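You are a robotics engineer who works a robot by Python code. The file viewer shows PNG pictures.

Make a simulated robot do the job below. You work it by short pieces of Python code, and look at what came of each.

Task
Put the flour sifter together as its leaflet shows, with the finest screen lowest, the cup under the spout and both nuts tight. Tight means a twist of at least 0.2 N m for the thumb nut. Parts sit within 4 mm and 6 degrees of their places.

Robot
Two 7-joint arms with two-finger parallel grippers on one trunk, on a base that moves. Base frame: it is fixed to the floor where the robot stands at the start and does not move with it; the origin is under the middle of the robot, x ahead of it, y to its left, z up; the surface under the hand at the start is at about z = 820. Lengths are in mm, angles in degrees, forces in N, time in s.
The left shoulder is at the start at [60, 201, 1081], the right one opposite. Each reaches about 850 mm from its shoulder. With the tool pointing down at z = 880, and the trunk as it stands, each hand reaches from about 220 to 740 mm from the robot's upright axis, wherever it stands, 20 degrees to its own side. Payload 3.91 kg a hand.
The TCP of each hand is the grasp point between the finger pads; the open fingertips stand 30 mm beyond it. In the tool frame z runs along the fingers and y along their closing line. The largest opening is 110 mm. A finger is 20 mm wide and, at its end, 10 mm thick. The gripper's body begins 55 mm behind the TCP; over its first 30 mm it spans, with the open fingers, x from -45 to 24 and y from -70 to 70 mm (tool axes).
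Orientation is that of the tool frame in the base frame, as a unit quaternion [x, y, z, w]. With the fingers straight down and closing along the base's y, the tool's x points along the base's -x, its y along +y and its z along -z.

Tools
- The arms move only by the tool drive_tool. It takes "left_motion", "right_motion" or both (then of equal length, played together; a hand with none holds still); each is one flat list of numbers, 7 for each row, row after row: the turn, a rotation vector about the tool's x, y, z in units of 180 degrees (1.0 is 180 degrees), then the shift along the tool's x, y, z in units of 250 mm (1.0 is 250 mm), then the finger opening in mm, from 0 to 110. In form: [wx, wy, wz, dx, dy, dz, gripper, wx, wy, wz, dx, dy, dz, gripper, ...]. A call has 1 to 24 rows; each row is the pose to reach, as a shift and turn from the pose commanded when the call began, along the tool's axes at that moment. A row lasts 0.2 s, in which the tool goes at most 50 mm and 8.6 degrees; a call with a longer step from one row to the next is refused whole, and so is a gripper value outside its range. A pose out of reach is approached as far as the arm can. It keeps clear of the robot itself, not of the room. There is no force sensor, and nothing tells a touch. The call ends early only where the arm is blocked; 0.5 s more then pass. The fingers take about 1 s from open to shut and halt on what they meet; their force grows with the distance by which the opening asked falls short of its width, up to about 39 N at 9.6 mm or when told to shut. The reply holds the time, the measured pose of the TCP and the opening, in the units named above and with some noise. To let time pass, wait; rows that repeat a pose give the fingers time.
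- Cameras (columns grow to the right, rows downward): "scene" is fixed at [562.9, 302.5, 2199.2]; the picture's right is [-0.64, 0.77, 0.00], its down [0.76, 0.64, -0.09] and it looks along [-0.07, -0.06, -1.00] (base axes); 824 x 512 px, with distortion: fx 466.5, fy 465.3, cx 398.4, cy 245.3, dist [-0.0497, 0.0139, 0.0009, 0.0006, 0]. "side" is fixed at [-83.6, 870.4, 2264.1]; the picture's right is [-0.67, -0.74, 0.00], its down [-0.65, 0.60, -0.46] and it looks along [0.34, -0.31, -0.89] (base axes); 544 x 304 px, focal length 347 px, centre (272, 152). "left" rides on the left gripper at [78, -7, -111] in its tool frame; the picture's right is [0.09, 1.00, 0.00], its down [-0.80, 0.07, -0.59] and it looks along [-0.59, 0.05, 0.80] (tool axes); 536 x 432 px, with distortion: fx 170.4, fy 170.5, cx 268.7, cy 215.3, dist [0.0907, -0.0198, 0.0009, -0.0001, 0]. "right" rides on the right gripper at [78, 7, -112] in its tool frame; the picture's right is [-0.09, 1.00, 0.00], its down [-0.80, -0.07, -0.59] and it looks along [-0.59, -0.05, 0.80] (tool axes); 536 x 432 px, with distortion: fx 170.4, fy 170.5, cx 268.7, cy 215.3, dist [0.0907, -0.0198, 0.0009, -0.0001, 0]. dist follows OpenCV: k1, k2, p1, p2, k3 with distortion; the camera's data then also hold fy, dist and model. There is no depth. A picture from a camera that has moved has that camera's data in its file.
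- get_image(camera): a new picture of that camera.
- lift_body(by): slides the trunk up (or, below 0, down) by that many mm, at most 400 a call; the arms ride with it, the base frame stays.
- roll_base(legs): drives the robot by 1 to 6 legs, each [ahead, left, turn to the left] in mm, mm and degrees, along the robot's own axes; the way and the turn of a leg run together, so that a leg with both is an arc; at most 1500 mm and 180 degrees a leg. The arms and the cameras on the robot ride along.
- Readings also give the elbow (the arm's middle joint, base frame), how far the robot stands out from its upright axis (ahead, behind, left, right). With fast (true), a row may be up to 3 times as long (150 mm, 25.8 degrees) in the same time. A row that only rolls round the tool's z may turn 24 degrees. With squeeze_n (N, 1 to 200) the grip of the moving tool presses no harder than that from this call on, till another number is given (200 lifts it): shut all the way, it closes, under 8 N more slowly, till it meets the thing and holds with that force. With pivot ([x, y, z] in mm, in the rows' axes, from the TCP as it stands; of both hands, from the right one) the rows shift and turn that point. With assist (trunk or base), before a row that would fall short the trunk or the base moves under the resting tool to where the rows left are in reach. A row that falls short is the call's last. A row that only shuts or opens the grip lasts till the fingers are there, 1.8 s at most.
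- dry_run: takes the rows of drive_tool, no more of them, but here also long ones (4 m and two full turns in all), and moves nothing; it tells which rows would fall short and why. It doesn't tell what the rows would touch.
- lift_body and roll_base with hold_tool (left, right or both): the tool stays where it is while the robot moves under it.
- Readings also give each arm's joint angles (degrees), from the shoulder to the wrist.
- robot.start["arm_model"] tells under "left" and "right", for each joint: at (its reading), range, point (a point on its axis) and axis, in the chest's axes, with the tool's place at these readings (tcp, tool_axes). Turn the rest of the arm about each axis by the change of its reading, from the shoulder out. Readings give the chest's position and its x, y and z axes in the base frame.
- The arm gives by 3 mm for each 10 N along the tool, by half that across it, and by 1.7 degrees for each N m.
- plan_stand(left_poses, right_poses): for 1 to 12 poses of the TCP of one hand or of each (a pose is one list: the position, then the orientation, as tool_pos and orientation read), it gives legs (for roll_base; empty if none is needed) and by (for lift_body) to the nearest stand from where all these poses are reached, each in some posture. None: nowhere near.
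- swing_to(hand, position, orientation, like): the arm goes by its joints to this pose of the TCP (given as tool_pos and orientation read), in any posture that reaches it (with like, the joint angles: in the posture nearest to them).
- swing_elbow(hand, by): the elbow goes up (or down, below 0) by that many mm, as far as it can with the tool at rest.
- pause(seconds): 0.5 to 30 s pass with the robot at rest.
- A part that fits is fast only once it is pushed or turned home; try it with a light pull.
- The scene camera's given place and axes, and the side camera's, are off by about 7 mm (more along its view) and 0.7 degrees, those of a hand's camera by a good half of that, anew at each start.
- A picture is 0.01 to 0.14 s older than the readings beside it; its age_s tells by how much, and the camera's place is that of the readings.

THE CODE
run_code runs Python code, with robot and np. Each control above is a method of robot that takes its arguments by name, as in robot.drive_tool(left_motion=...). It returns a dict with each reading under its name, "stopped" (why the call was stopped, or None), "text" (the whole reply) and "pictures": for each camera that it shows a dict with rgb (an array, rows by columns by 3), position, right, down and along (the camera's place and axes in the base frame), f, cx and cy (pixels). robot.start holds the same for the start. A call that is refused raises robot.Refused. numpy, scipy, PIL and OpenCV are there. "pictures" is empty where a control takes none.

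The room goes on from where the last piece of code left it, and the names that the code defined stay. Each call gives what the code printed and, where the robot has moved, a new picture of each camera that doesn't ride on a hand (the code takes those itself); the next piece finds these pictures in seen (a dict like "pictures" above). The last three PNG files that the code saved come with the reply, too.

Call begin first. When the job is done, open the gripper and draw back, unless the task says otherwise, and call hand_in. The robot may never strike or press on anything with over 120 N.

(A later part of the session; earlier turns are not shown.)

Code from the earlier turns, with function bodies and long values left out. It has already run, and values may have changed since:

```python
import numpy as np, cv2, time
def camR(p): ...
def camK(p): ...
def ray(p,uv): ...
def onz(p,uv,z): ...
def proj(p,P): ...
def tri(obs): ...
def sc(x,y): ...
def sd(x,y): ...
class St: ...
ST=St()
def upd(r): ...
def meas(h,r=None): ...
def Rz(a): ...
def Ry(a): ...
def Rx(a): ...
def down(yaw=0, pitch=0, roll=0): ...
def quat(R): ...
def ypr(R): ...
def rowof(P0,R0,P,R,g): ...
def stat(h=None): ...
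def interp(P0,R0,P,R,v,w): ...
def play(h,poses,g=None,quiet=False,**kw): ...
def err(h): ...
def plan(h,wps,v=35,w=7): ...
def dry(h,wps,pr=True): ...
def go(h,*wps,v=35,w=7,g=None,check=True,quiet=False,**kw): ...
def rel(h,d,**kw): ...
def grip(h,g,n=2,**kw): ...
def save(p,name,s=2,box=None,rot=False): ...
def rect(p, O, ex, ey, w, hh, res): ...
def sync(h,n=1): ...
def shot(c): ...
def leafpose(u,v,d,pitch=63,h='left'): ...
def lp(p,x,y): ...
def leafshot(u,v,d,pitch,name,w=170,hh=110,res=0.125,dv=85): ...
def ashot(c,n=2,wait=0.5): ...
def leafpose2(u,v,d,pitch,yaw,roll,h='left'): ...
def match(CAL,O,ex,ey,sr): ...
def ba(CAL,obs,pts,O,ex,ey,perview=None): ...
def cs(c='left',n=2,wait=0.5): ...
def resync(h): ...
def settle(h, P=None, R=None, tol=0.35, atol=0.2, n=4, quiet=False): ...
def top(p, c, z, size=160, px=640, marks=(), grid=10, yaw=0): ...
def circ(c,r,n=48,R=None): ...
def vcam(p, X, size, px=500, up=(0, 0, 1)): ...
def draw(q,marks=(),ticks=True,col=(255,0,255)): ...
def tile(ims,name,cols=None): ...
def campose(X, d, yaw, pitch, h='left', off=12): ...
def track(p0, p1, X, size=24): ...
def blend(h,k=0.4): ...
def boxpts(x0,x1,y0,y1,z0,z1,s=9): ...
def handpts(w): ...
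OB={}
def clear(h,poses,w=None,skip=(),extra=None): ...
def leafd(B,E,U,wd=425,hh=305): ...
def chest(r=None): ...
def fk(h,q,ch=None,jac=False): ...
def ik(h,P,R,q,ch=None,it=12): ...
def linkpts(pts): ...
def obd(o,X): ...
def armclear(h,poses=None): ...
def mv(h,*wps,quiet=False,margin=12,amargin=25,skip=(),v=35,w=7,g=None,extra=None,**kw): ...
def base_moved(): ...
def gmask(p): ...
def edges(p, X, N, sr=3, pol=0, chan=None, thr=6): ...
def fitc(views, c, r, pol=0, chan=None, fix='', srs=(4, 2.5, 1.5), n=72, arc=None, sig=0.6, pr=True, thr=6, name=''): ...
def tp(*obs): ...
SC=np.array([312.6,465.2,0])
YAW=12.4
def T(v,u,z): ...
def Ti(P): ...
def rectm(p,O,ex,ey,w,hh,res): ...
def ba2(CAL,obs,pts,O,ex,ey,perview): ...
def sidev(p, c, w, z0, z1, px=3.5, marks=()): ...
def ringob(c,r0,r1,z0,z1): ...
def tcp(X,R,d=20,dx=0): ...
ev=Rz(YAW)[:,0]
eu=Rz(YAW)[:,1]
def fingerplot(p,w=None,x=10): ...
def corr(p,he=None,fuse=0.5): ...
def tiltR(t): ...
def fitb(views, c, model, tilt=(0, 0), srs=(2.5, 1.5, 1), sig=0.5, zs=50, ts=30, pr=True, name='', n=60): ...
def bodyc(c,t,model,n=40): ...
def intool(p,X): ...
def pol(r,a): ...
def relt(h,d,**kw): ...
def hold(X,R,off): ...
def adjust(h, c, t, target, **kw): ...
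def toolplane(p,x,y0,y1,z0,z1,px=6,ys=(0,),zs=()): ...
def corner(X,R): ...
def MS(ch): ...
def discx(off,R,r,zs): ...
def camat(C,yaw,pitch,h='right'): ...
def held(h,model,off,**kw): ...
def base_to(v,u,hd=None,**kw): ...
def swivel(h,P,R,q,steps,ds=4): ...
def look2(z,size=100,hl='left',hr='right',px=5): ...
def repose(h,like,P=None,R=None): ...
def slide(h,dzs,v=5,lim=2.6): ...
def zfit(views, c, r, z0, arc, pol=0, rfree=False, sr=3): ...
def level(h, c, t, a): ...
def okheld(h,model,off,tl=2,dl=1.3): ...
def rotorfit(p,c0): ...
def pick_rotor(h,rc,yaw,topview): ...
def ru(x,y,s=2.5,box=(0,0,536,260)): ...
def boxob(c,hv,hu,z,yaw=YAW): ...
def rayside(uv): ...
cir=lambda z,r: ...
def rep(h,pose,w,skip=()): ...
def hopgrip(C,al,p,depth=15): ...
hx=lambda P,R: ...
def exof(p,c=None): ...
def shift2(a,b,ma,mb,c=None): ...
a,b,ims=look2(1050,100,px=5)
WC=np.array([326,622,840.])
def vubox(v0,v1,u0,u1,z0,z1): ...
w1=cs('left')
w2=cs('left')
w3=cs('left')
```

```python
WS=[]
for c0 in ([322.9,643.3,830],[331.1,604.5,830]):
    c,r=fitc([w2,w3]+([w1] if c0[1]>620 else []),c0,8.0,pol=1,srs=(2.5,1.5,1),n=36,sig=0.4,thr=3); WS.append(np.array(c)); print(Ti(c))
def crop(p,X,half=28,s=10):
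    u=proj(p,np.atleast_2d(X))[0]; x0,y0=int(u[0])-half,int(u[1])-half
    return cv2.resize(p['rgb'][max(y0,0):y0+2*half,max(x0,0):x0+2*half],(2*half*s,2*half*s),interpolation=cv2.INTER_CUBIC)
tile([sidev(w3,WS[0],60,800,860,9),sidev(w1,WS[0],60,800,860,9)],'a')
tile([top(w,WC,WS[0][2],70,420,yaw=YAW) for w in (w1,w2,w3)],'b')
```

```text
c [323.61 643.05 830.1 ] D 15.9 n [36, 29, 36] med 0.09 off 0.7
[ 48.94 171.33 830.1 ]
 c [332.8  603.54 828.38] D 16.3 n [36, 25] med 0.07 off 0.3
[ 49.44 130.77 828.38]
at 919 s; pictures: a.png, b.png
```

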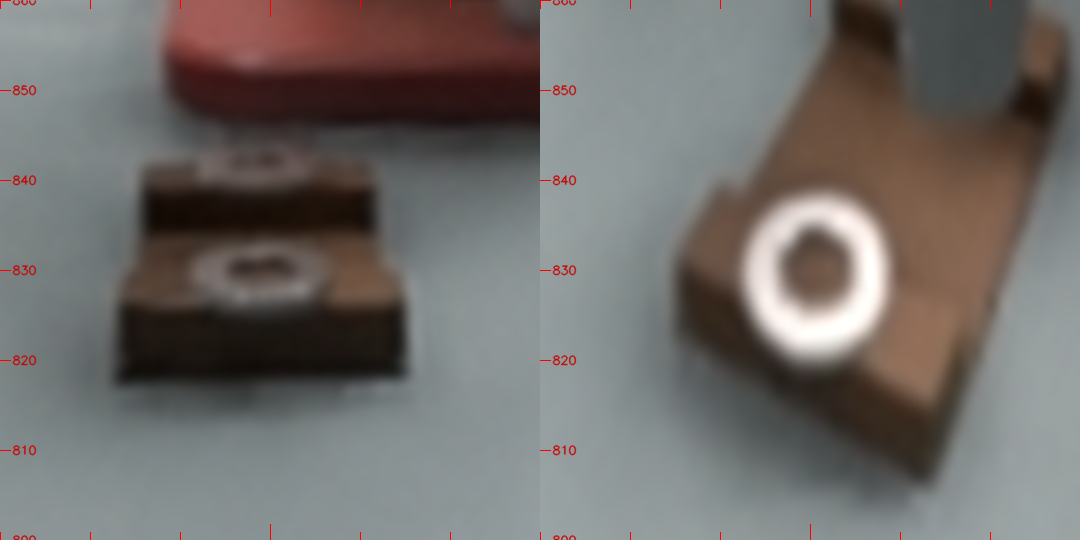

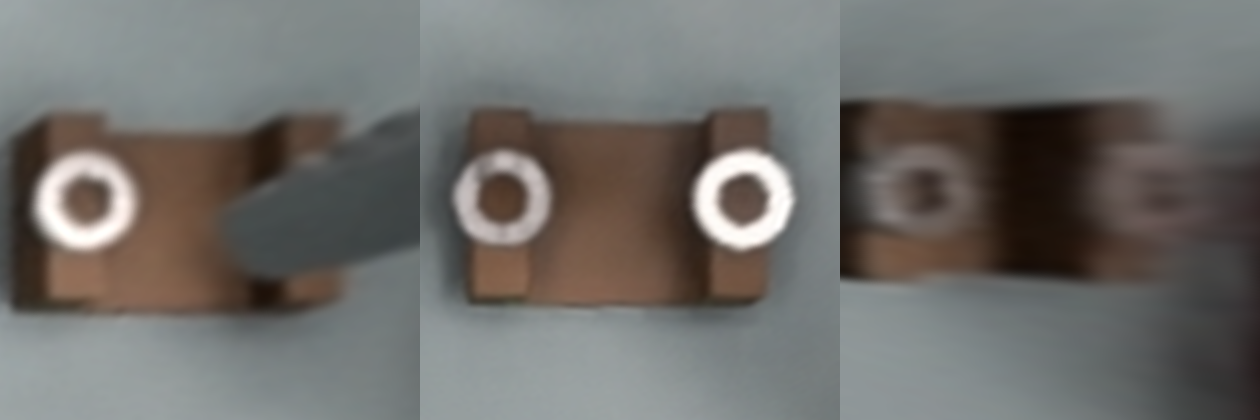

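```python
mv('left',(T(40,260,1000),down(YAW-60,35)),(T(0,330,1180),down(YAW-20,20)),g=30)
base_to(-465,-90)
WA=T(49,171.2,828.8); WB=T(49.3,131,828.8)
OB['washers']=vubox(33,65,126,176,820,830)
for Wp in (WA,WB):
  for yw,p in ((YAW,0),(YAW,-10),(YAW+10,0),(YAW-10,0)):
    R=down(yw,p); print(round(yw),p,end=' '); rep('left',hold(Wp,R,[0,0,26.3]),28,('washers','table'))
```

```text
left at [ 242.6  787.3 1180.3] ypr [-7.69 19.85  0.07] dP [ 0.86 -0.2   0.3 ] dR [ 0.08  0.14 -0.07] w 29.6 q [-29, 5, -24, 103, -15, 55, -10]
legs [[-8.9, -204.2, 0.0]] None
base v,u [-465.52  -92.49] hd 11.6
left P [ 273.2  585.5 1180.1] ypr [-7.69 19.85  0.07] w 29.6 q [-29.3, 5.2, -23.8, 103.3, -15.2, 55.0, -10.0]
right P [ 360.7  103.5 1150.8] ypr [82.41 15.16 -0.14] w 41.8 q [23.3, 10.9, 20.4, 96.8, -10.1, 67.7, -71.6]
elbows [-372.71  213.21 1454.6 ] [-349.18 -431.38 1438.4 ]
12 0 [(21.5, 'postL'), (37.2, 'bar'), (41.3, 'funnel')] [(39, 'bar'), (43, 'postL'), (67, 'funnel')] [ -5.  56. -24.  90.   1.  34.  -8.]
12 -10 [(29.8, 'postL'), (43.1, 'bar'), (44.1, 'funnel')] [(50, 'bar'), (50, 'postL'), (75, 'funnel')] [ -6.  62. -28.  79.   5.  50. -10.]
22 0 [(20.3, 'postL'), (29.3, 'bar'), (36.1, 'funnel')] [(40, 'bar'), (44, 'postL'), (67, 'funnel')] [ -4.  56. -23.  90.  -2.  34.   3.]
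2 0 [(28.3, 'postL'), (42.4, 'bar'), (47.1, 'funnel')] [(39, 'bar'), (42, 'postL'), (67, 'funnel')] [ -6.  57. -26.  90.   3.  34. -20.]
12 0 [(-3.3, 'postL'), (-3.0, 'bar'), (1.2, 'funnel')] [(6, 'bar'), (10, 'postL'), (30, 'funnel')] [ -9.  57. -23.  90.  -2.  33.  -1.]
12 -10 [(5.8, 'funnel'), (16.4, 'postL'), (19.0, 'stand')] [(24, 'postL'), (25, 'bar'), (44, 'funnel')] [ -9.  62. -25.  80.   2.  49.  -4.]
22 0 [(-3.2, 'bar'), (-2.9, 'funnel'), (1.3, 'postL')] [(6, 'bar'), (10, 'postL'), (30, 'funnel')] [ -8.  57. -21.  90.  -4.  33.  10.]
2 0 [(-4.4, 'postL'), (3.7, 'bar'), (7.6, 'funnel')] [(6, 'bar'), (10, 'postL'), (30, 'funnel')] [-10.  58. -24.  90.   0.  33. -13.]
at 925 s; pictures: scene, side
```

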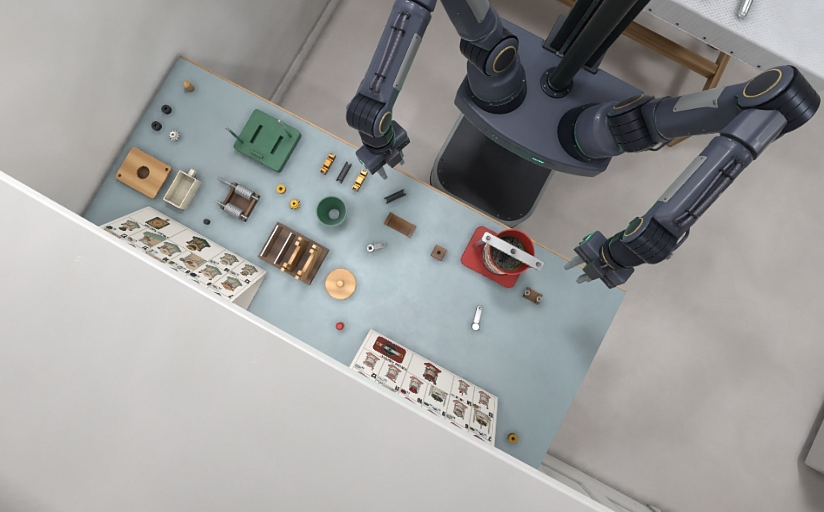

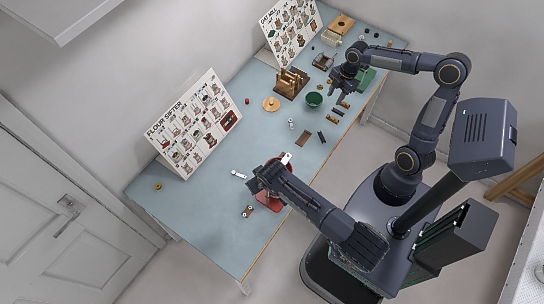

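```python
def Rax(ax,a): 
    from scipy.spatial.transform import Rotation as Ro
    return Ro.from_rotvec(np.array(ax,float)*np.radians(a)).as_matrix()
for yw,p,ro in ((YAW,-15,0),(YAW,-20,0),(YAW,-25,0),(YAW,-15,5),(YAW,-20,5),(YAW,-10,8),(YAW,0,10),(YAW-8,-20,0),(YAW+8,-20,0)):
    R=Rax(ev,-ro)@down(yw,p); print(round(yw),p,ro,np.round(R[:,2]@eu,2),end=' '); rep('left',hold(WB,R,[-2,0,26.5]),28,('washers','table'))
print([ (j['range']) for j in robot.start['arm_model']['left']['joints']] if 'joints' in robot.start['arm_model']['left'] else robot.start['arm_model']['left'].keys())
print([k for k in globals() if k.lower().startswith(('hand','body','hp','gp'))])
```

```text
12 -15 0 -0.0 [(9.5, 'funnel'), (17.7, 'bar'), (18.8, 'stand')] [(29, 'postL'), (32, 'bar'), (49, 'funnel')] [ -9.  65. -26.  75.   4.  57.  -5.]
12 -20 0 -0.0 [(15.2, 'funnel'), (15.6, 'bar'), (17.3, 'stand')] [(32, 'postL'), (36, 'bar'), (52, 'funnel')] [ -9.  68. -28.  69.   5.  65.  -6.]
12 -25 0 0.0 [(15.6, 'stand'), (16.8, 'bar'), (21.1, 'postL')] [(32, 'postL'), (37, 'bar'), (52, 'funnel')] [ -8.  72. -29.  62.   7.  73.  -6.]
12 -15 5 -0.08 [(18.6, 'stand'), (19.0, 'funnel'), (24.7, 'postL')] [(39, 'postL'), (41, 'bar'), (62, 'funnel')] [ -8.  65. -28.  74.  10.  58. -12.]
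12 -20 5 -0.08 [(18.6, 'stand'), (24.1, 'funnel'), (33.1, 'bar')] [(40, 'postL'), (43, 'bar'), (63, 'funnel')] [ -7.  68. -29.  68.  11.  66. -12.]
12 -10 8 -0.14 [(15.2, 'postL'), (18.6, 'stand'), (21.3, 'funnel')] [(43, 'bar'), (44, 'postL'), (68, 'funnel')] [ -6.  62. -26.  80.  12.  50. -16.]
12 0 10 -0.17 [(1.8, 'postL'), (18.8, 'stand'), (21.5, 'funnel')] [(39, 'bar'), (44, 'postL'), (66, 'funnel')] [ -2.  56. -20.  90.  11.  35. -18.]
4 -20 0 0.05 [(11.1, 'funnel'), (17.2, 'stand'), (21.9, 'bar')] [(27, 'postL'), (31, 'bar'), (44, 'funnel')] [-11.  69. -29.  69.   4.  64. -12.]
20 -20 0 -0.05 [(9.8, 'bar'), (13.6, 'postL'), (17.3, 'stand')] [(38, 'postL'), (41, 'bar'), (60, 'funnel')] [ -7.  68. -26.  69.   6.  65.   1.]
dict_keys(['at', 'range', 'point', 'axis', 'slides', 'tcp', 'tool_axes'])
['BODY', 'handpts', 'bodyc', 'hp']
at 925 s; pictures: none, as the robot has not moved
```

```python
print(robot.start['arm_model']['left']['range'])
offW=np.array([-2.5,0,26.8])
for u in (70,-70):
  for yw in (YAW,YAW-30):
    for z in (1050,1085):
        R=down(yw,-22); print(u,round(yw),z,end=' '); rep('left',hold(T(0,u,z),R,offW),28,('postL','postR','bar'))
```

```text
[[-129.0, 129.0], [-84.0, 118.0], [-147.0, 147.0], [2.0, 152.0], [-164.0, 164.0], [-115.0, 115.0], [-172.0, 172.0]]
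70 12 1050 [(6.2, 'funnel'), (32.2, 'rod'), (165.3, 'cup')] [(160, 'postL'), (162, 'rod'), (176, 'bar')] [-22.  42. -22.  78.  -3.  86.   8.]
70 12 1085 [(39.6, 'rod'), (41.2, 'funnel'), (200.3, 'cup')] [(193, 'postL'), (193, 'rod'), (210, 'bar')] [-23.  40. -22.  75.  -3.  91.   9.]
70 -18 1050 [(6.2, 'funnel'), (25.7, 'rod'), (165.3, 'cup')] [(149, 'rod'), (160, 'postL'), (173, 'bar')] [-27.  43. -22.  80. -11.  85. -15.]
70 -18 1085 [(39.7, 'rod'), (41.2, 'funnel'), (200.3, 'cup')] [(182, 'rod'), (193, 'postL'), (207, 'bar')] [-28.  40. -22.  77. -12.  90. -15.]
-70 12 1050 [(6.2, 'funnel'), (32.2, 'rod'), (165.3, 'cup')] [(160, 'postR'), (160, 'rod'), (176, 'bar')] [-28.  50.  -9.  69.  -2.  88.  26.]
-70 12 1085 [(39.6, 'rod'), (41.2, 'funnel'), (200.3, 'cup')] [(191, 'rod'), (193, 'postR'), (210, 'bar')] [-29.  48.  -9.  66.  -2.  93.  26.]
-70 -18 1050 [(6.2, 'funnel'), (35.8, 'rod'), (165.8, 'cup')] [(160, 'postR'), (171, 'rod'), (175, 'bar')] [-33.  53. -10.  68. -10.  91.   1.]
-70 -18 1085 [(37.7, 'rod'), (41.2, 'funnel'), (200.7, 'cup')] [(193, 'postR'), (199, 'rod'), (208, 'bar')] [-34.  51. -10.  65. -10.  96.   1.]
at 925 s; pictures: none, as the robot has not moved
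```

```python
Rw=down(YAW,-22)
mv('left',hold(T(45,220,1100),down(YAW,-5),offW),hold(T(49,200,900),Rw,offW),hold(WA+[0,0,22],Rw,offW),g=28)
def wfit(p,c0,z=None,pr=True,srs=(2.5,1.5,1)):
    c0=np.array(c0,float)
    c,r=fitc([p],c0,8.0,pol=0,fix='z',srs=srs,n=36,sig=0.4,thr=3,pr=pr); return np.array(c)
a=cs('left'); c=wfit(a,WA+[0,0,.8]); print(Ti(c))
tile([a['rgb'],top(a,c,829.6,60,432,yaw=YAW,marks=[c])],'a')
```

```text
left at [332.  644.5 877.8] ypr [ 12.5  -21.81  -0.05] dP [ 0.76 -0.09  1.21] dR [-0.   -0.19  0.12] w 28.4 q [-4, 64, -26, 68, 1, 69, -7]
  arm clearance now (67, 'postL')
 c [323.35 643.13 829.6 ] D 15.7 n [35] med 0.06 off 0.0
[ 48.71 171.47 829.6 ]
at 929 s; pictures: scene, side, a.png
```

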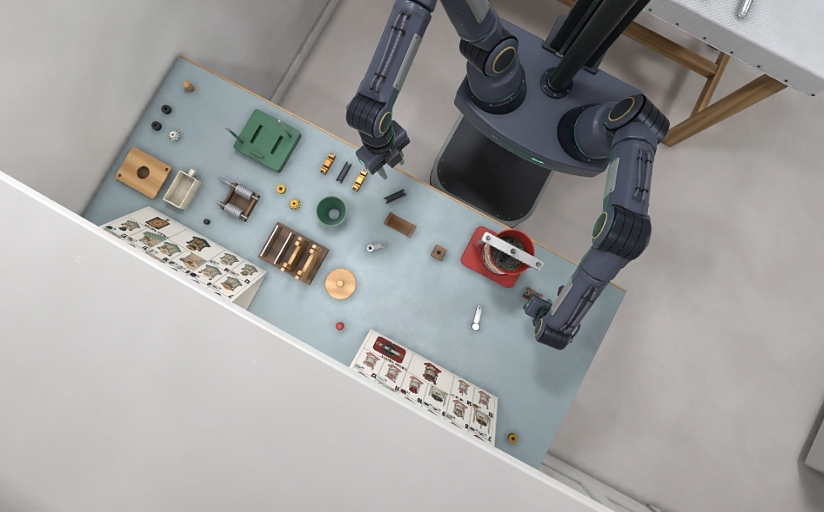

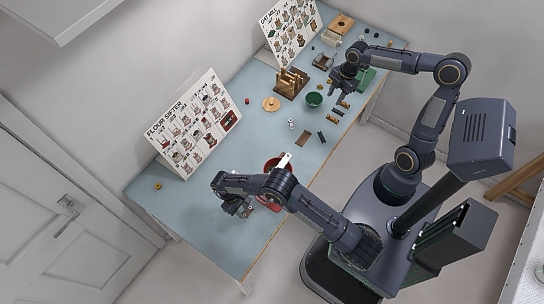

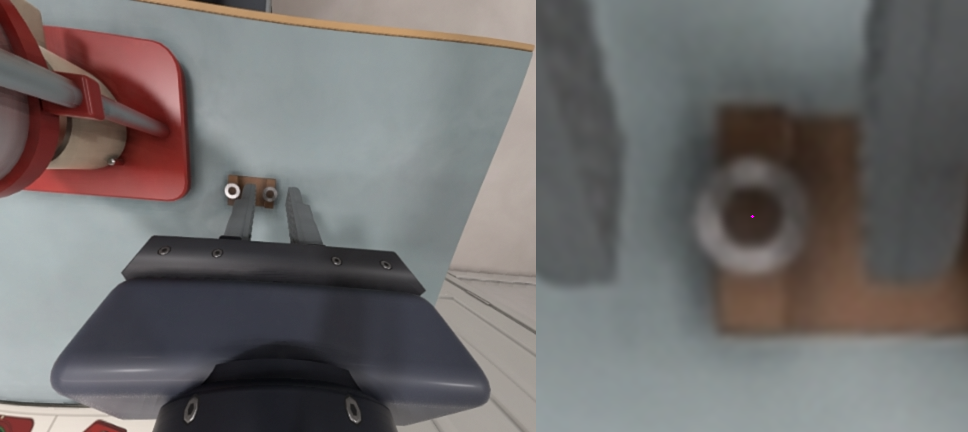

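```python
P,R=a['tool']; d=(c-[0,0,.8])-(P+R@offW); print(d)
dz=WA[2]-(ST.cmd['left'][0]+ST.cmd['left'][1]@offW)[2]
rel('left',[d[0],d[1],dz+6],v=5)
a1=cs('left'); c1=wfit(a1,c); P,R=a1['tool']; d=(c1-[0,0,.8])-(P+R@offW); print(d)
rel('left',[d[0]*.7,d[1]*.7,-5.7],v=2)
a2=cs('left')
grip('left',0,n=2,squeeze_n=15)
a3=cs('left')
tile([top(p,c,829.6,50,450,yaw=YAW) for p in (a1,a2,a3)],'a')
```

```text
[ -0.96  -0.39 -23.69]
left at [331.2 644.4 860.7] ypr [ 12.5  -21.81  -0.05] dP [0.62 0.24 0.1 ] dR [-0.   -0.12  0.07] w 28.4 q [-3, 66, -25, 67, 1, 68, -7]
 c [323.35 643.2  829.6 ] D 15.9 n [36] med 0.07 off 0.0
[-0.19 -0.78 -6.58]
left at [332.  643.6 855.3] ypr [ 12.5  -21.81  -0.05] dP [ 1.55 -0.01  0.4 ] dR [-0.   -0.12  0.07] w 28.4 q [-3, 67, -25, 66, 1, 68, -7]
left at [331.9 643.8 855.7] ypr [ 12.57 -22.26   0.25] dP [1.45 0.19 0.8 ] dR [0.17 0.38 0.03] w 15.2 q [-3, 67, -25, 66, 1, 68, -7]
at 935 s; pictures: scene, side, a.png
```

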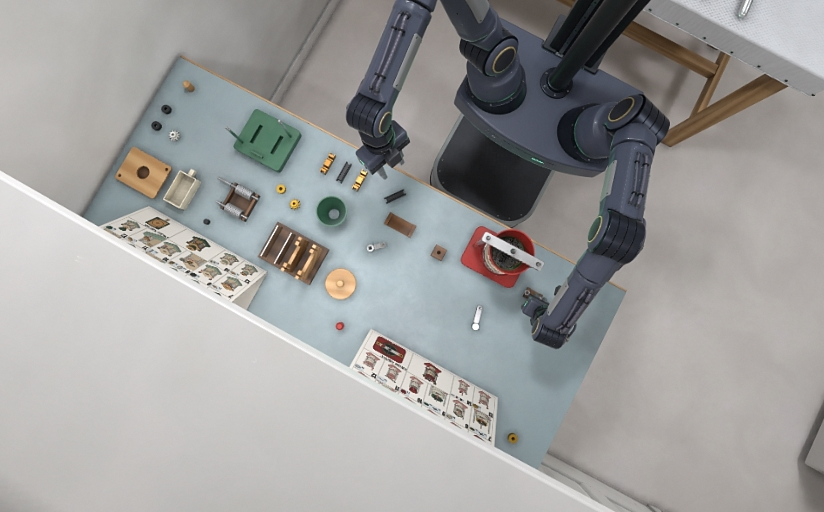

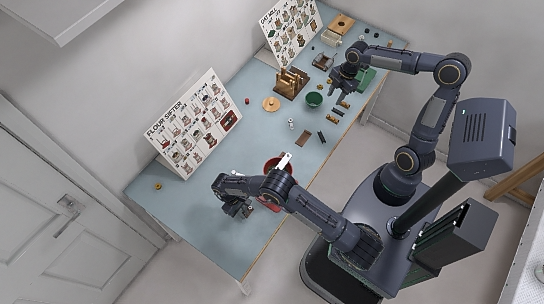

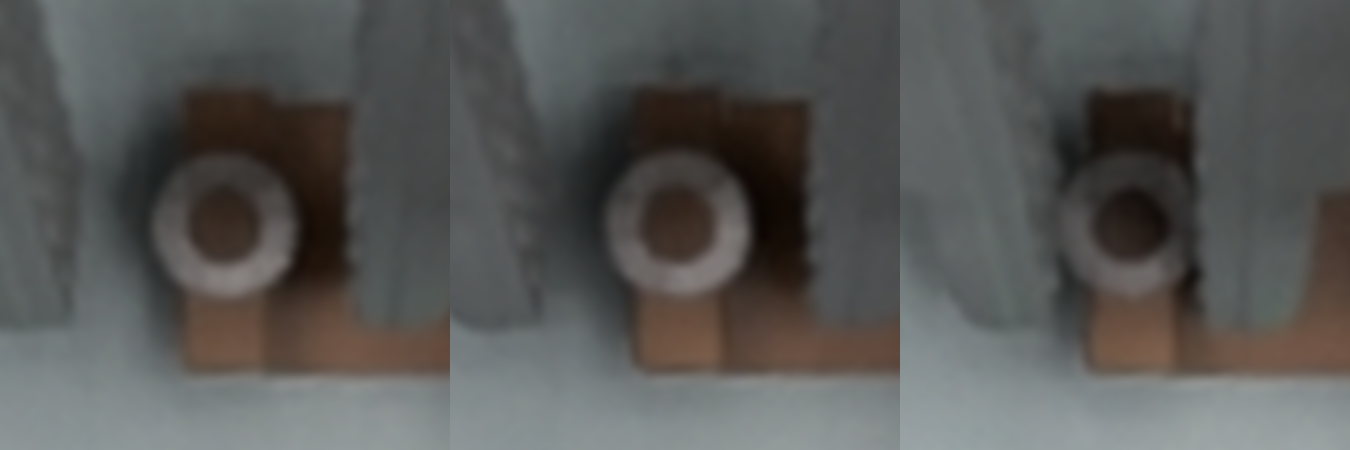

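```python
rel('left',[0,0,20],v=5)
a4=cs('left'); P,R=a4['tool']; c=wfit(a4,P+R@offW+[0,0,.8]); offW1=intool(a4,c); print(offW1)
mv('left',hold(T(55,200,900),Rw,offW1),hold(T(45,210,1100),Rw,offW1),v=30)
mv('left',hold(T(-1,-71,1100),Rw,offW1),hold(T(-1,-71,1080),Rw,offW1),v=30)
mv('right',(T(-40,-330,1130),down(YAW+85,45)),g=110)
mv('right',camat(T(-20,-290,1068),YAW+88,62,'right'))
a=cs('left'); b=cs('right',wait=0)
PRt=T(-1,-71,1065)
tile([top(a4,c,c[2],40,400,yaw=YAW),top(a,PRt,1072,40,400,yaw=YAW),sidev(b,PRt,50,1045,1095,8)],'a')
```

```text
left at [331.3 644.9 876. ] ypr [ 12.42 -22.25   0.1 ] dP [0.85 1.29 1.1 ] dR [ 0.04  0.34 -0.07] w 15.2 q [-4, 65, -25, 67, 0, 70, -7]
 c [323.39 644.07 851.48] D 15.9 n [15] med 0.08 off 0.0
[-1.7   0.32 26.26]
left at [ 321.4  684.3 1126.3] ypr [ 12.55 -22.27   0.13] dP [1.81 2.88 1.31] dR [0.06 0.29 0.1 ] w 15.2 q [-9, 43, -28, 57, -5, 101, -10]
Traceback (most recent call last):
  File "code174", line 4, in <module>
    mv('left',hold(T(-1,-71,1100),Rw,offW1),hold(T(-1,-71,1080),Rw,offW1),v=30)
    ~~^^^^^^^^^^^^^^^^^^^^^^^^^^^^^^^^^^^^^^^^^^^^^^^^^^^^^^^^^^^^^^^^^^^^^^^^^
RuntimeError: clearance [(8.4, 'postR'), (20.0, 'rod'), (27.4, 'bar')]
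at 939 s; pictures: scene, side
```

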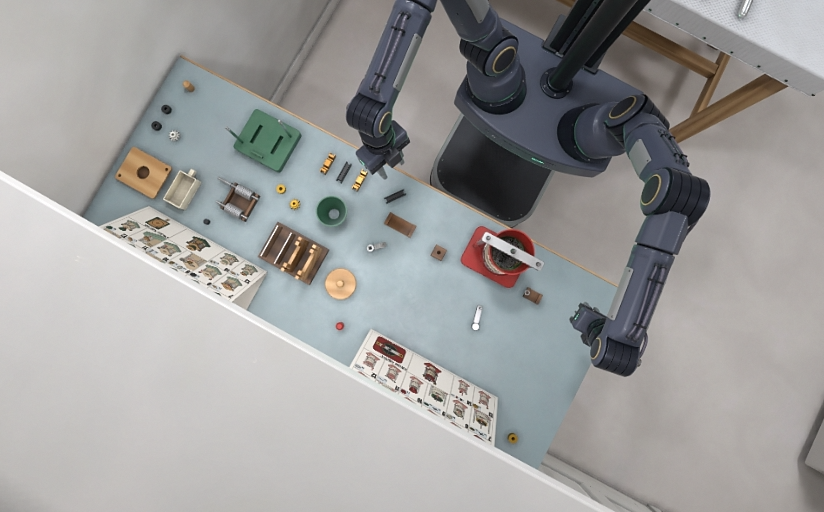

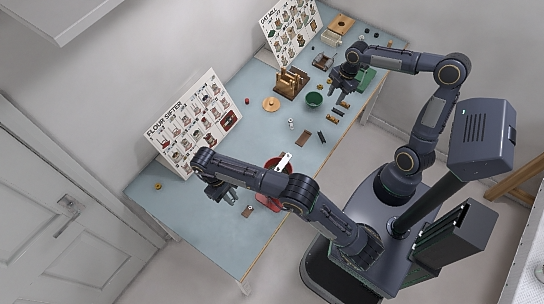

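```python
mv('left',hold(T(-1,-71,1100),Rw,offW1),hold(T(-1,-71,1080),Rw,offW1),v=30,margin=6)
mv('right',(T(-40,-330,1130),down(YAW+85,45)),g=110)
mv('right',camat(T(-20,-320,1068),YAW+88,62,'right'))
a=cs('left'); b=cs('right',wait=0)
PRt=T(-1,-71,1065)
tile([top(a4,c,c[2],40,400,yaw=YAW),top(a,PRt,1072,40,400,yaw=YAW),sidev(b,PRt,50,1045,1095,8)],'a')
```

```text
left at [ 335.   397.4 1105.1] ypr [ 12.26 -21.82  -0.09] dP [-0.01  0.3   0.11] dR [-0.05 -0.2  -0.1 ] w 15.2 q [-36, 50, -23, 68, 6, 92, 20]
right at [ 345.2  135.3 1128.8] ypr [97.7  44.97 -0.38] dP [ 0.8   0.99 -1.2 ] dR [ 0.01 -0.27  0.03] w 110.1 q [38, 17, 24, 100, 20, 69, -109]
right at [ 342.8  283.4 1082.4] ypr [99.99 62.06  0.24] dP [-1.4   0.48 -1.89] dR [ 0.04  0.12 -0.2 ] w 110.1 q [31, 35, 32, 105, 32, 51, -115]
at 947 s; pictures: scene, side, a.png
```

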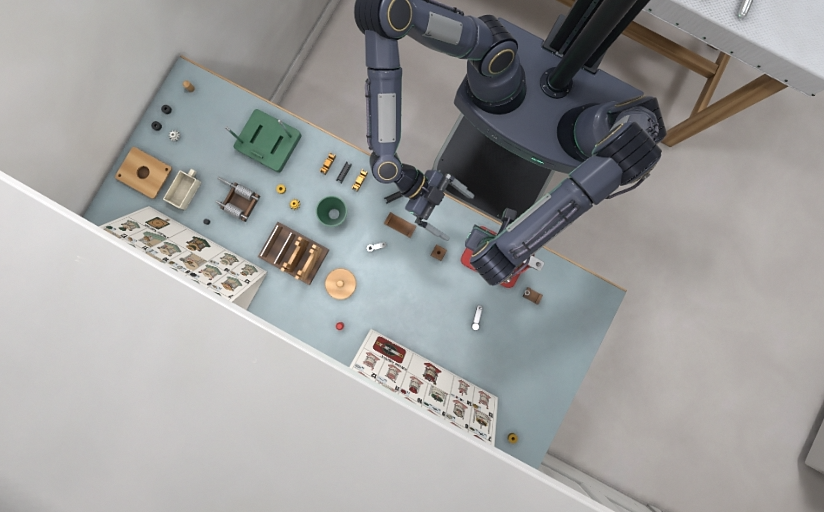

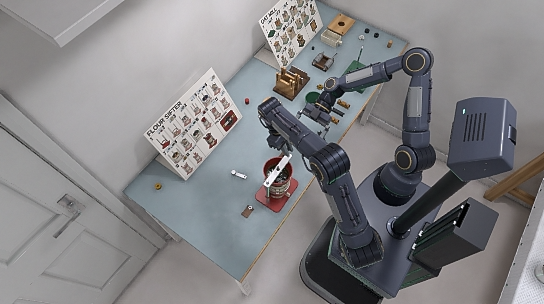

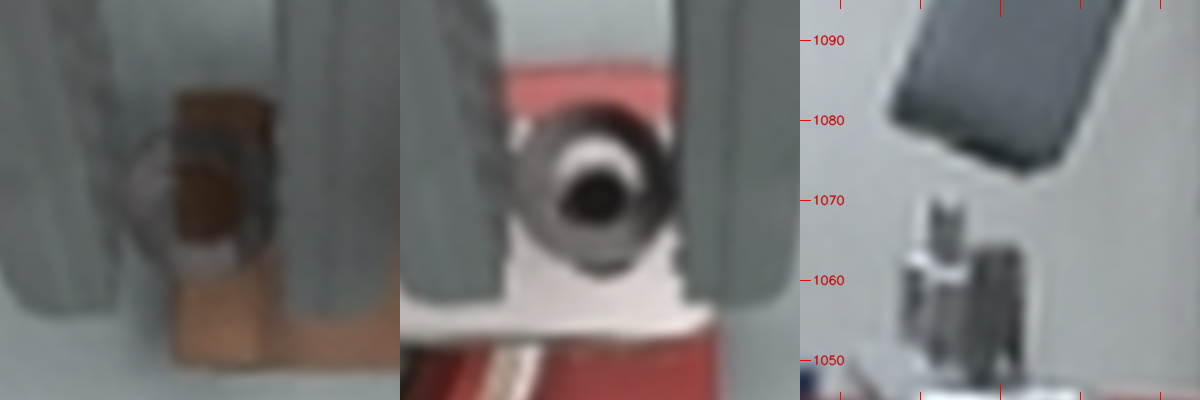

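```python
rel('left',0.4*ev+0.2*eu+[0,0,-11],v=3)
a=cs('left',n=3); b=cs('right',wait=0); print(Ti(a['position']))
tile([top(a,PRt,1066,30,600,yaw=YAW),sidev(b,PRt,50,1045,1095,12)],'a')
```

```text
left at [ 334.2  397.3 1093.5] ypr [ 12.26 -21.82  -0.09] dP [-1.15 -0.2  -0.53] dR [-0.03 -0.12 -0.06] w 15.2 q [-36, 50, -23, 69, 6, 91, 20]
[ -25.62  -77.89 1228.68]
at 949 s; pictures: scene, side, a.png
```

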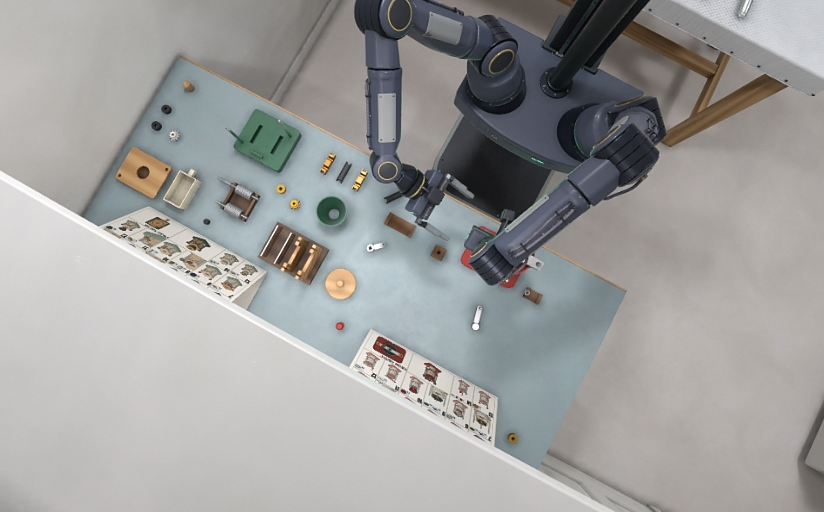

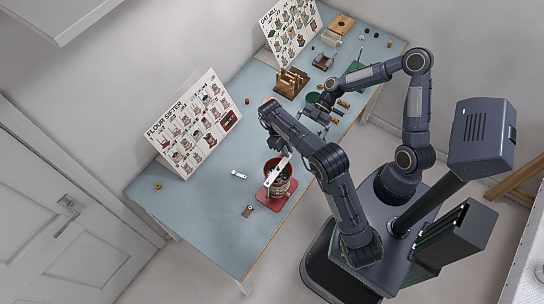

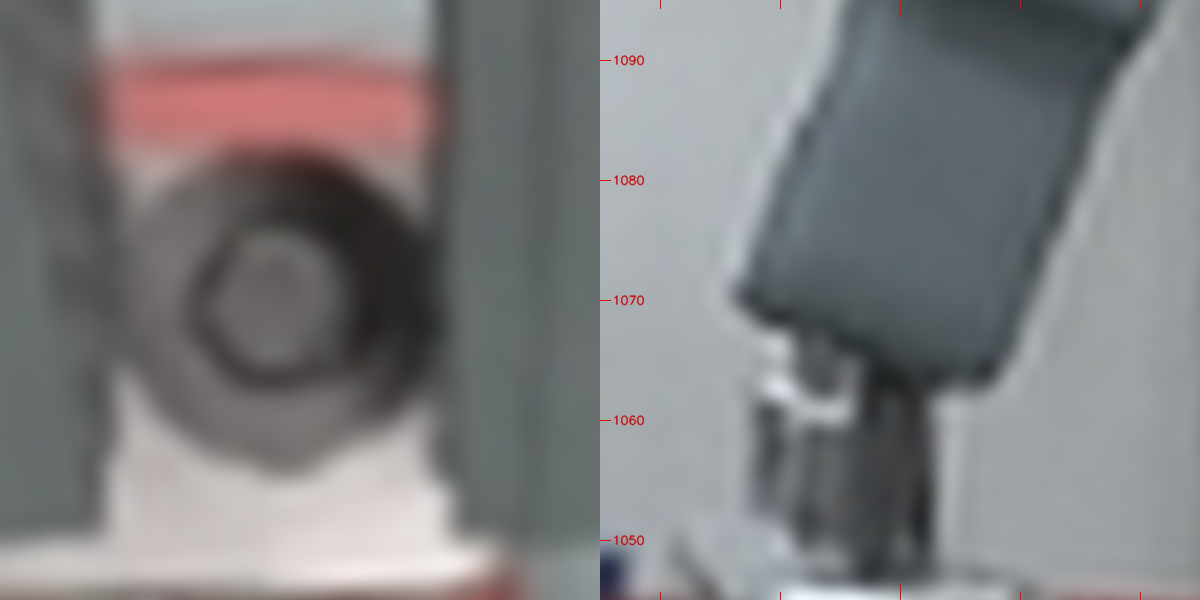

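```python
rel('left',0.6*ev+0.3*eu+[0,0,-1.5],v=1.5)
a0=cs('left',n=3)
rel('left',[0,0,-4],v=1)
a1=cs('left',n=3)
rel('left',[0,0,-3],v=1.5)
a2=cs('left',n=3); b=cs('right',wait=0)
tile([top(p,PRt,1065,30,400,yaw=YAW) for p in (a0,a1,a2)]+[sidev(b,PRt,50,1035,1085,8)],'a')
```

```text
left at [ 336.2  396.7 1092.6] ypr [ 12.26 -21.82  -0.09] dP [ 0.33 -1.22  0.07] dR [-0.03 -0.12 -0.06] w 15.2 q [-36, 50, -22, 69, 6, 91, 20]
left at [ 335.1  397.  1088.8] ypr [ 12.26 -21.82  -0.09] dP [-0.77 -0.92  0.27] dR [-0.03 -0.12 -0.06] w 15.2 q [-36, 51, -22, 69, 6, 90, 20]
left at [ 335.7  397.7 1086. ] ypr [ 12.26 -21.82  -0.09] dP [-0.17 -0.22  0.47] dR [-0.03 -0.12 -0.06] w 15.2 q [-36, 51, -22, 69, 6, 90, 20]
at 953 s; pictures: scene, side, a.png
```

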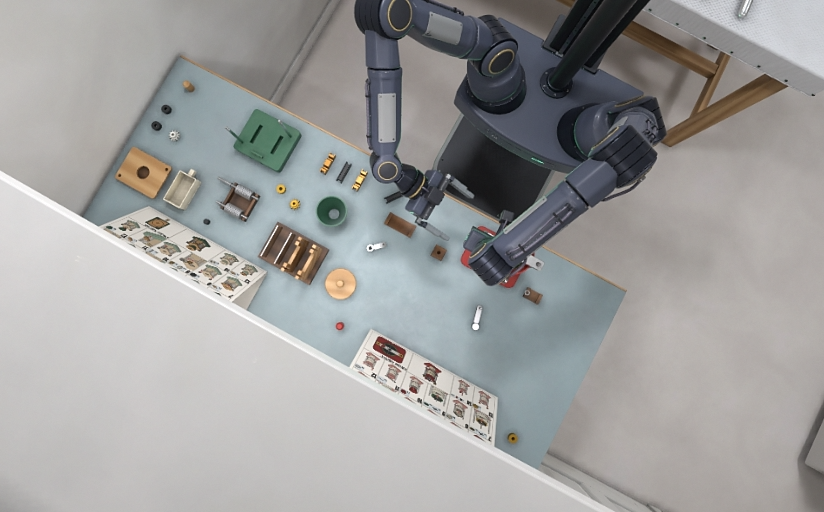

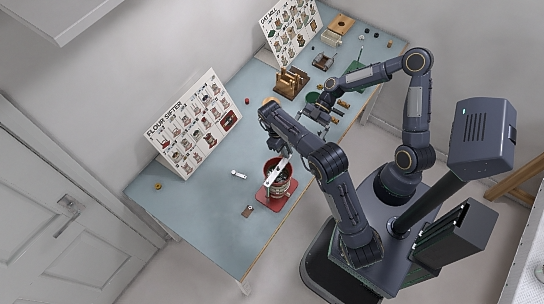

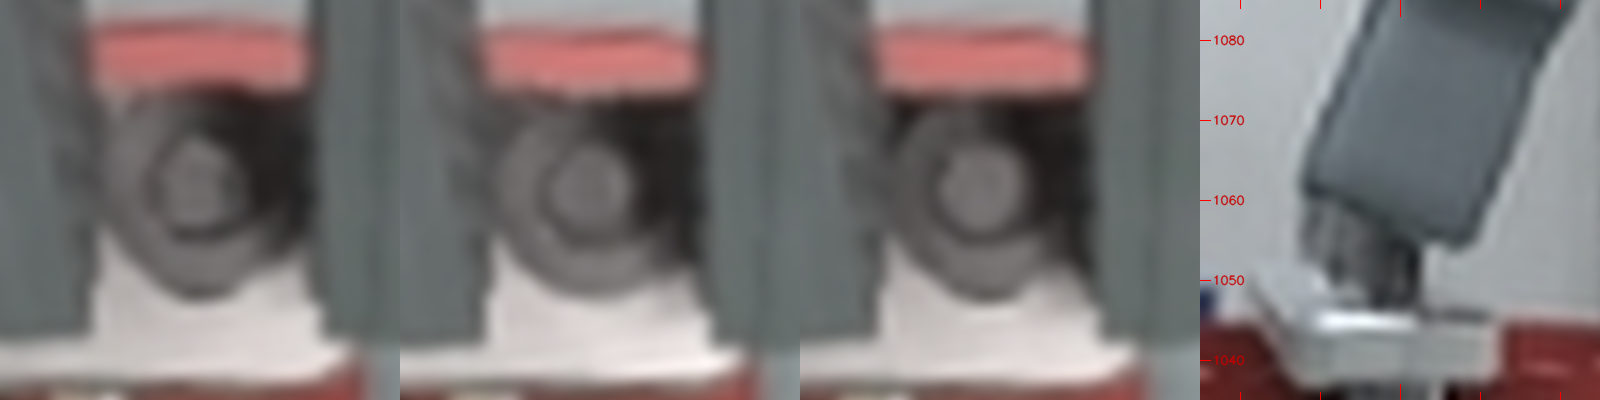

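```python
def rawcrop(p,off,half=15,s=14,gain=1.6):
    P,R=p['tool']; u=proj(p,np.atleast_2d(P+R@off))[0]; x0,y0=int(round(u[0]))-half,int(round(u[1]))-half
    im=cv2.resize(p['rgb'][y0:y0+2*half,x0:x0+2*half],(2*half*s,2*half*s),interpolation=cv2.INTER_CUBIC)
    im=np.clip(im.astype(float)*gain,0,255).astype(np.uint8).copy()
    for k in range(0,2*half*s,5*s): cv2.line(im,(0,k),(12,k),(255,255,0),1); cv2.line(im,(k,0),(k,12),(255,255,0),1)
    return im
tile([rawcrop(p,offW1,13,14) for p in (a,a0,a1,a2)],'a')
```

```text
at 953 s; pictures: a.png
```

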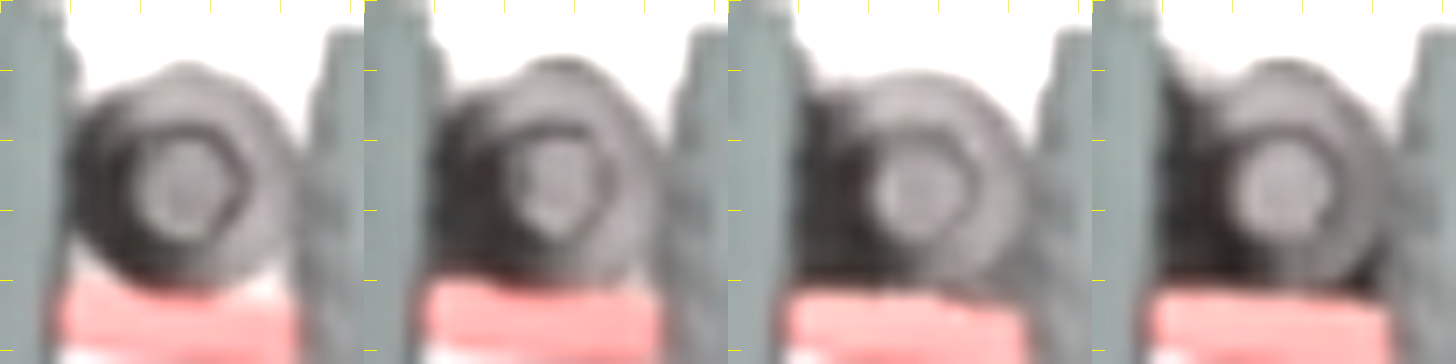

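```python
rel('left',[0,0,-7.5],v=2)
a3=cs('left',n=3)
grip('left',26)
rel('left',[0,0,35],v=8)
a4=cs('left',n=3); b=cs('right',wait=0)
tile([rawcrop(a3,offW1,14,14)[:392,:392],top(a4,PRt,1046,40,392,yaw=YAW),sidev(b,PRt,49,1030,1079,8)],'a')
```

```text
left at [ 335.5  396.9 1078.2] ypr [ 12.26 -21.82  -0.09] dP [-0.37 -1.02  0.17] dR [-0.03 -0.12 -0.06] w 15.2 q [-36, 51, -22, 70, 6, 89, 20]
left at [ 335.   396.1 1079.2] ypr [ 12.29 -21.8    0.03] dP [-0.87 -1.82  1.17] dR [ 0.08 -0.11 -0.08] w 26.0 q [-36, 52, -22, 70, 6, 89, 20]
left at [ 333.7  396.5 1114. ] ypr [ 12.29 -21.8    0.03] dP [-2.17 -1.42  0.97] dR [ 0.08 -0.11 -0.08] w 26.0 q [-36, 49, -22, 67, 6, 94, 21]
at 957 s; pictures: scene, side, a.png
```

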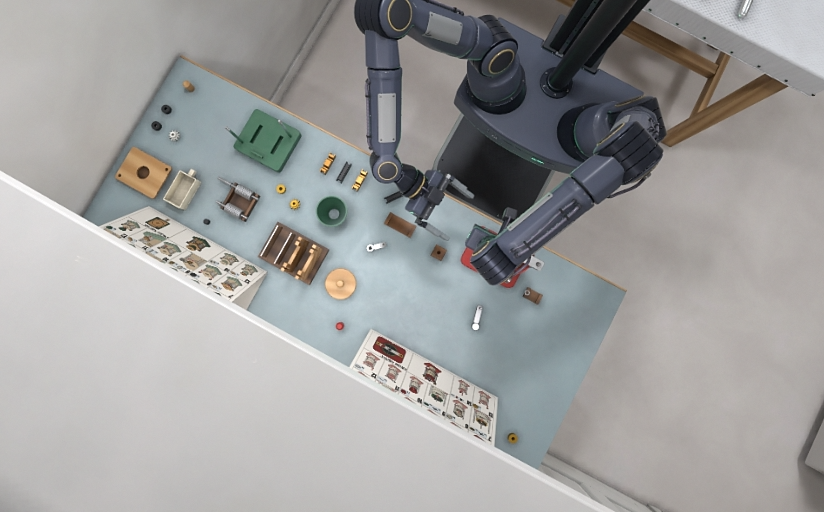

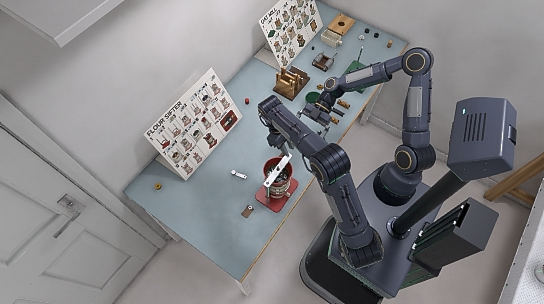

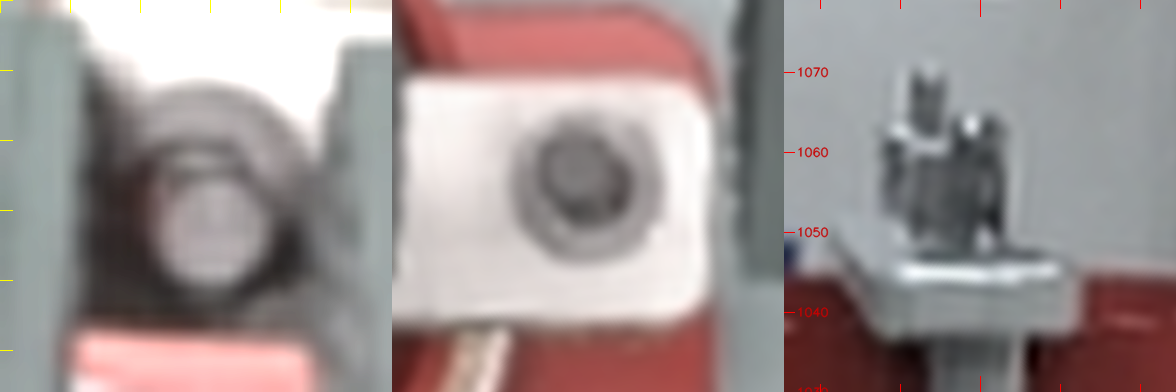

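```python
Rw2=Rax(ev,-3)@Rw
mv('left',hold(T(0,-71,1105),Rw,offW),hold(T(50,200,1105),Rw,offW),g=28,margin=6)
mv('left',hold(T(50,190,880),Rw2,offW),hold(WB+[0,0,22],Rw2,offW),v=25)
a=cs('left'); c=wfit(a,WB+[0,0,.8]); print(Ti(c))
P,R=a['tool']; d=(c-[0,0,.8])-(P+R@offW); print(d)
tile([a['rgb'],top(a,c,829.6,60,432,yaw=YAW,marks=[c])],'a')
```

```text
left at [ 325.7  673.8 1128.9] ypr [ 12.39 -22.04  -0.04] dP [-0.33  0.87 -1.89] dR [-0.05  0.03  0.  ] w 28.3 q [-11, 44, -29, 57, -4, 101, -10]
left at [340.8 605.6 876.9] ypr [ 11.12 -21.85  -3.01] dP [ 0.93 -1.11  0.35] dR [ 0.23 -0.07 -0.15] w 28.3 q [-6, 65, -23, 68, 3, 69, -6]
  arm clearance now (53, 'postL')
 c [332.45 603.72 829.6 ] D 16.0 n [36] med 0.06 off 0.0
[ 49.13 131.02 829.6 ]
[ -1.6    0.39 -22.11]
at 965 s; pictures: scene, side, a.png
```

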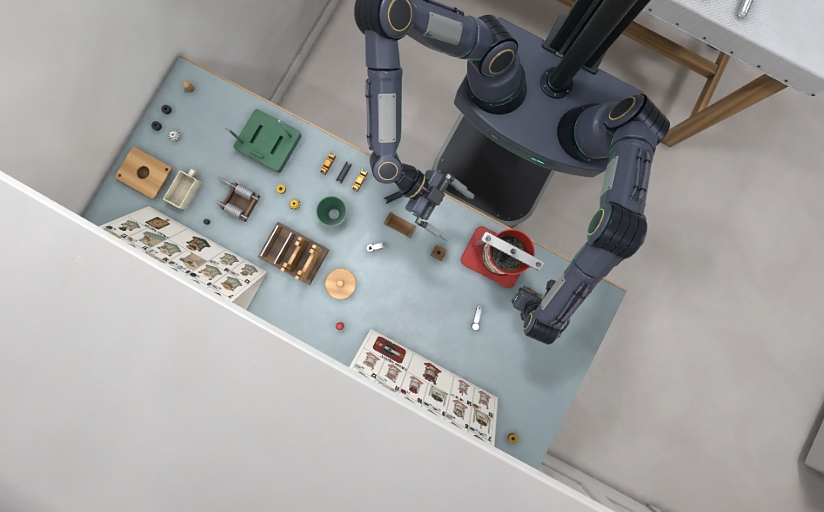

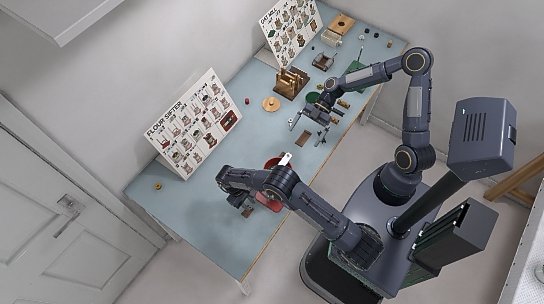

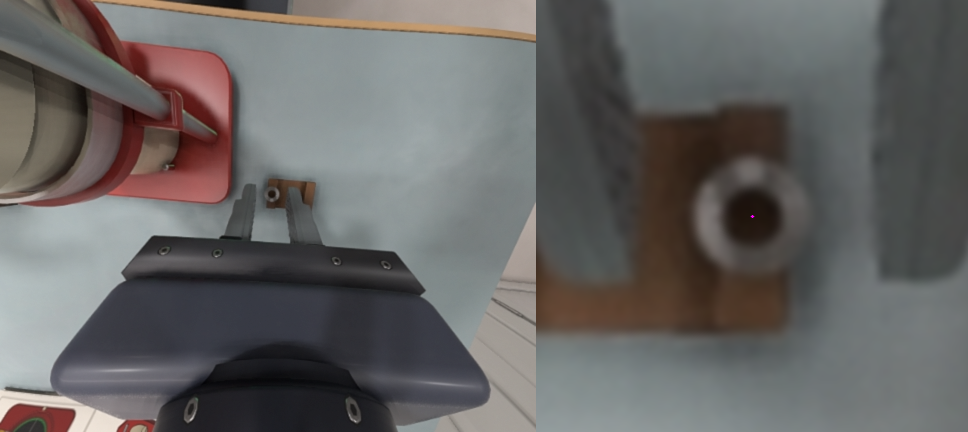

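```python
dz=WB[2]-(ST.cmd['left'][0]+ST.cmd['left'][1]@offW)[2]
rel('left',[d[0]*.7,d[1]*.7,dz+6],v=5)
a1=cs('left'); c1=wfit(a1,c); P,R=a1['tool']; d=(c1-[0,0,.8])-(P+R@offW); print(d)
rel('left',[d[0]*.7,d[1]*.7,-5.2],v=2)
a2=cs('left')
grip('left',0,n=2,squeeze_n=15)
a3=cs('left')
rel('left',[0,0,20],v=5)
a4=cs('left'); P,R=a4['tool']; c2=wfit(a4,P+R@offW+[0,0,.8]); offW2=intool(a4,c2); print(offW2)
tile([top(p,c,829.6,50,400,yaw=YAW) for p in (a2,a3)]+[top(a4,c2,c2[2],50,400,yaw=YAW)],'a')
```

```text
left at [339.7 605.9 860.3] ypr [ 11.22 -21.97  -3.1 ] dP [ 0.57 -0.64 -0.26] dR [0.03 0.06 0.04] w 28.3 q [-5, 67, -23, 68, 3, 68, -6]
 c [332.01 603.71 829.6 ] D 16.1 n [33] med 0.09 off 0.0
[-0.35  0.18 -6.45]
left at [338.1 605.6 856. ] ypr [ 11.22 -21.97  -3.1 ] dP [-0.78 -1.07  0.64] dR [0.03 0.06 0.04] w 28.3 q [-5, 67, -23, 68, 3, 67, -6]
left at [339.1 606.1 856.9] ypr [ 11.12 -22.19  -2.98] dP [ 0.22 -0.57  1.54] dR [ 0.1   0.29 -0.11] w 15.4 q [-5, 67, -23, 67, 3, 68, -6]
left at [338.1 606.9 875.2] ypr [ 11.12 -22.19  -2.98] dP [-0.78  0.23 -0.16] dR [ 0.1   0.29 -0.11] w 15.4 q [-6, 65, -23, 68, 2, 69, -5]
 c [331.12 604.02 851.43] D 15.8 n [15] med 0.04 off 0.0
[-1.92  0.17 26.16]
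at 971 s; pictures: scene, side, a.png
```

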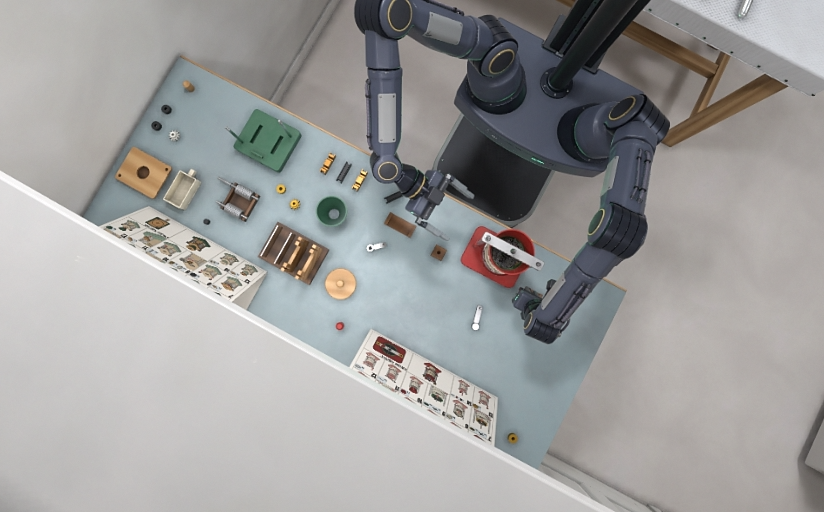

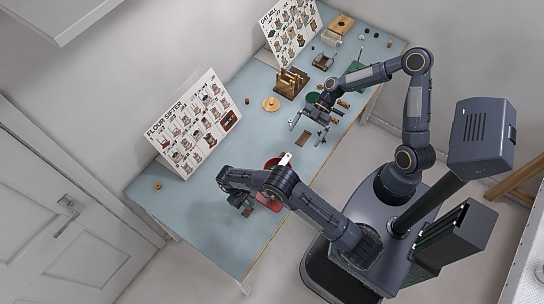

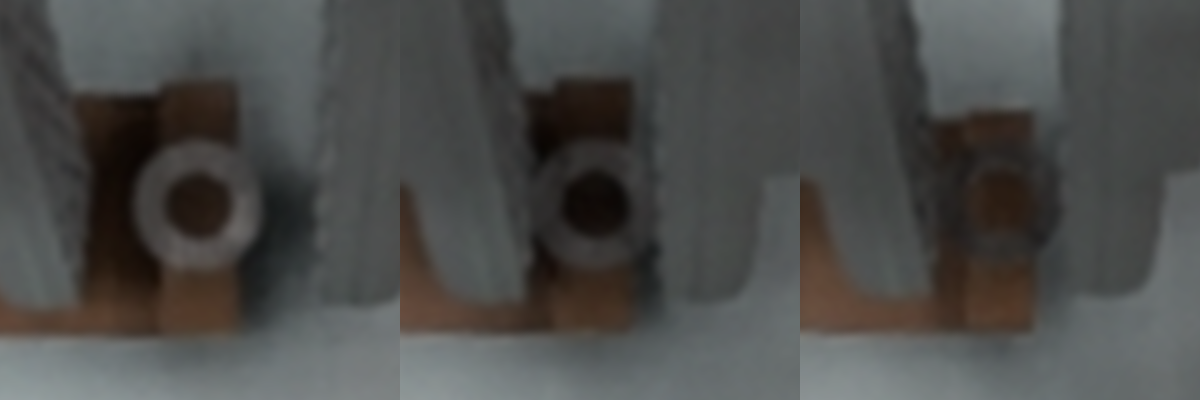

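```python
PLt=T(0,69.5,1065)
mv('left',hold(T(52,200,880),Rw2,offW2),hold(T(45,205,1100),Rw2,offW2),v=30)
mv('left',hold(T(0,70,1100),Rw2,offW2),hold(T(0,70,1079),Rw2,offW2),v=25,margin=5)
a=cs('left',n=3); print(Ti(a['position']))
tile([top(a,PLt,1072,30,600,yaw=YAW)],'a')
```

```text
left at [ 318.2  679.7 1126. ] ypr [ 11.09 -22.09  -3.11] dP [-1.92  1.78  1.05] dR [ 0.09  0.14 -0.14] w 15.4 q [-8, 43, -27, 58, -3, 101, -11]
left at [ 303.4  533.2 1103.7] ypr [ 11.05 -21.77  -3.38] dP [-1.75 -3.2  -0.25] dR [-0.1  -0.22 -0.08] w 15.4 q [-24, 39, -25, 77, 1, 90, 5]
[ -25.19   69.39 1239.61]
at 978 s; pictures: scene, side, a.png
```

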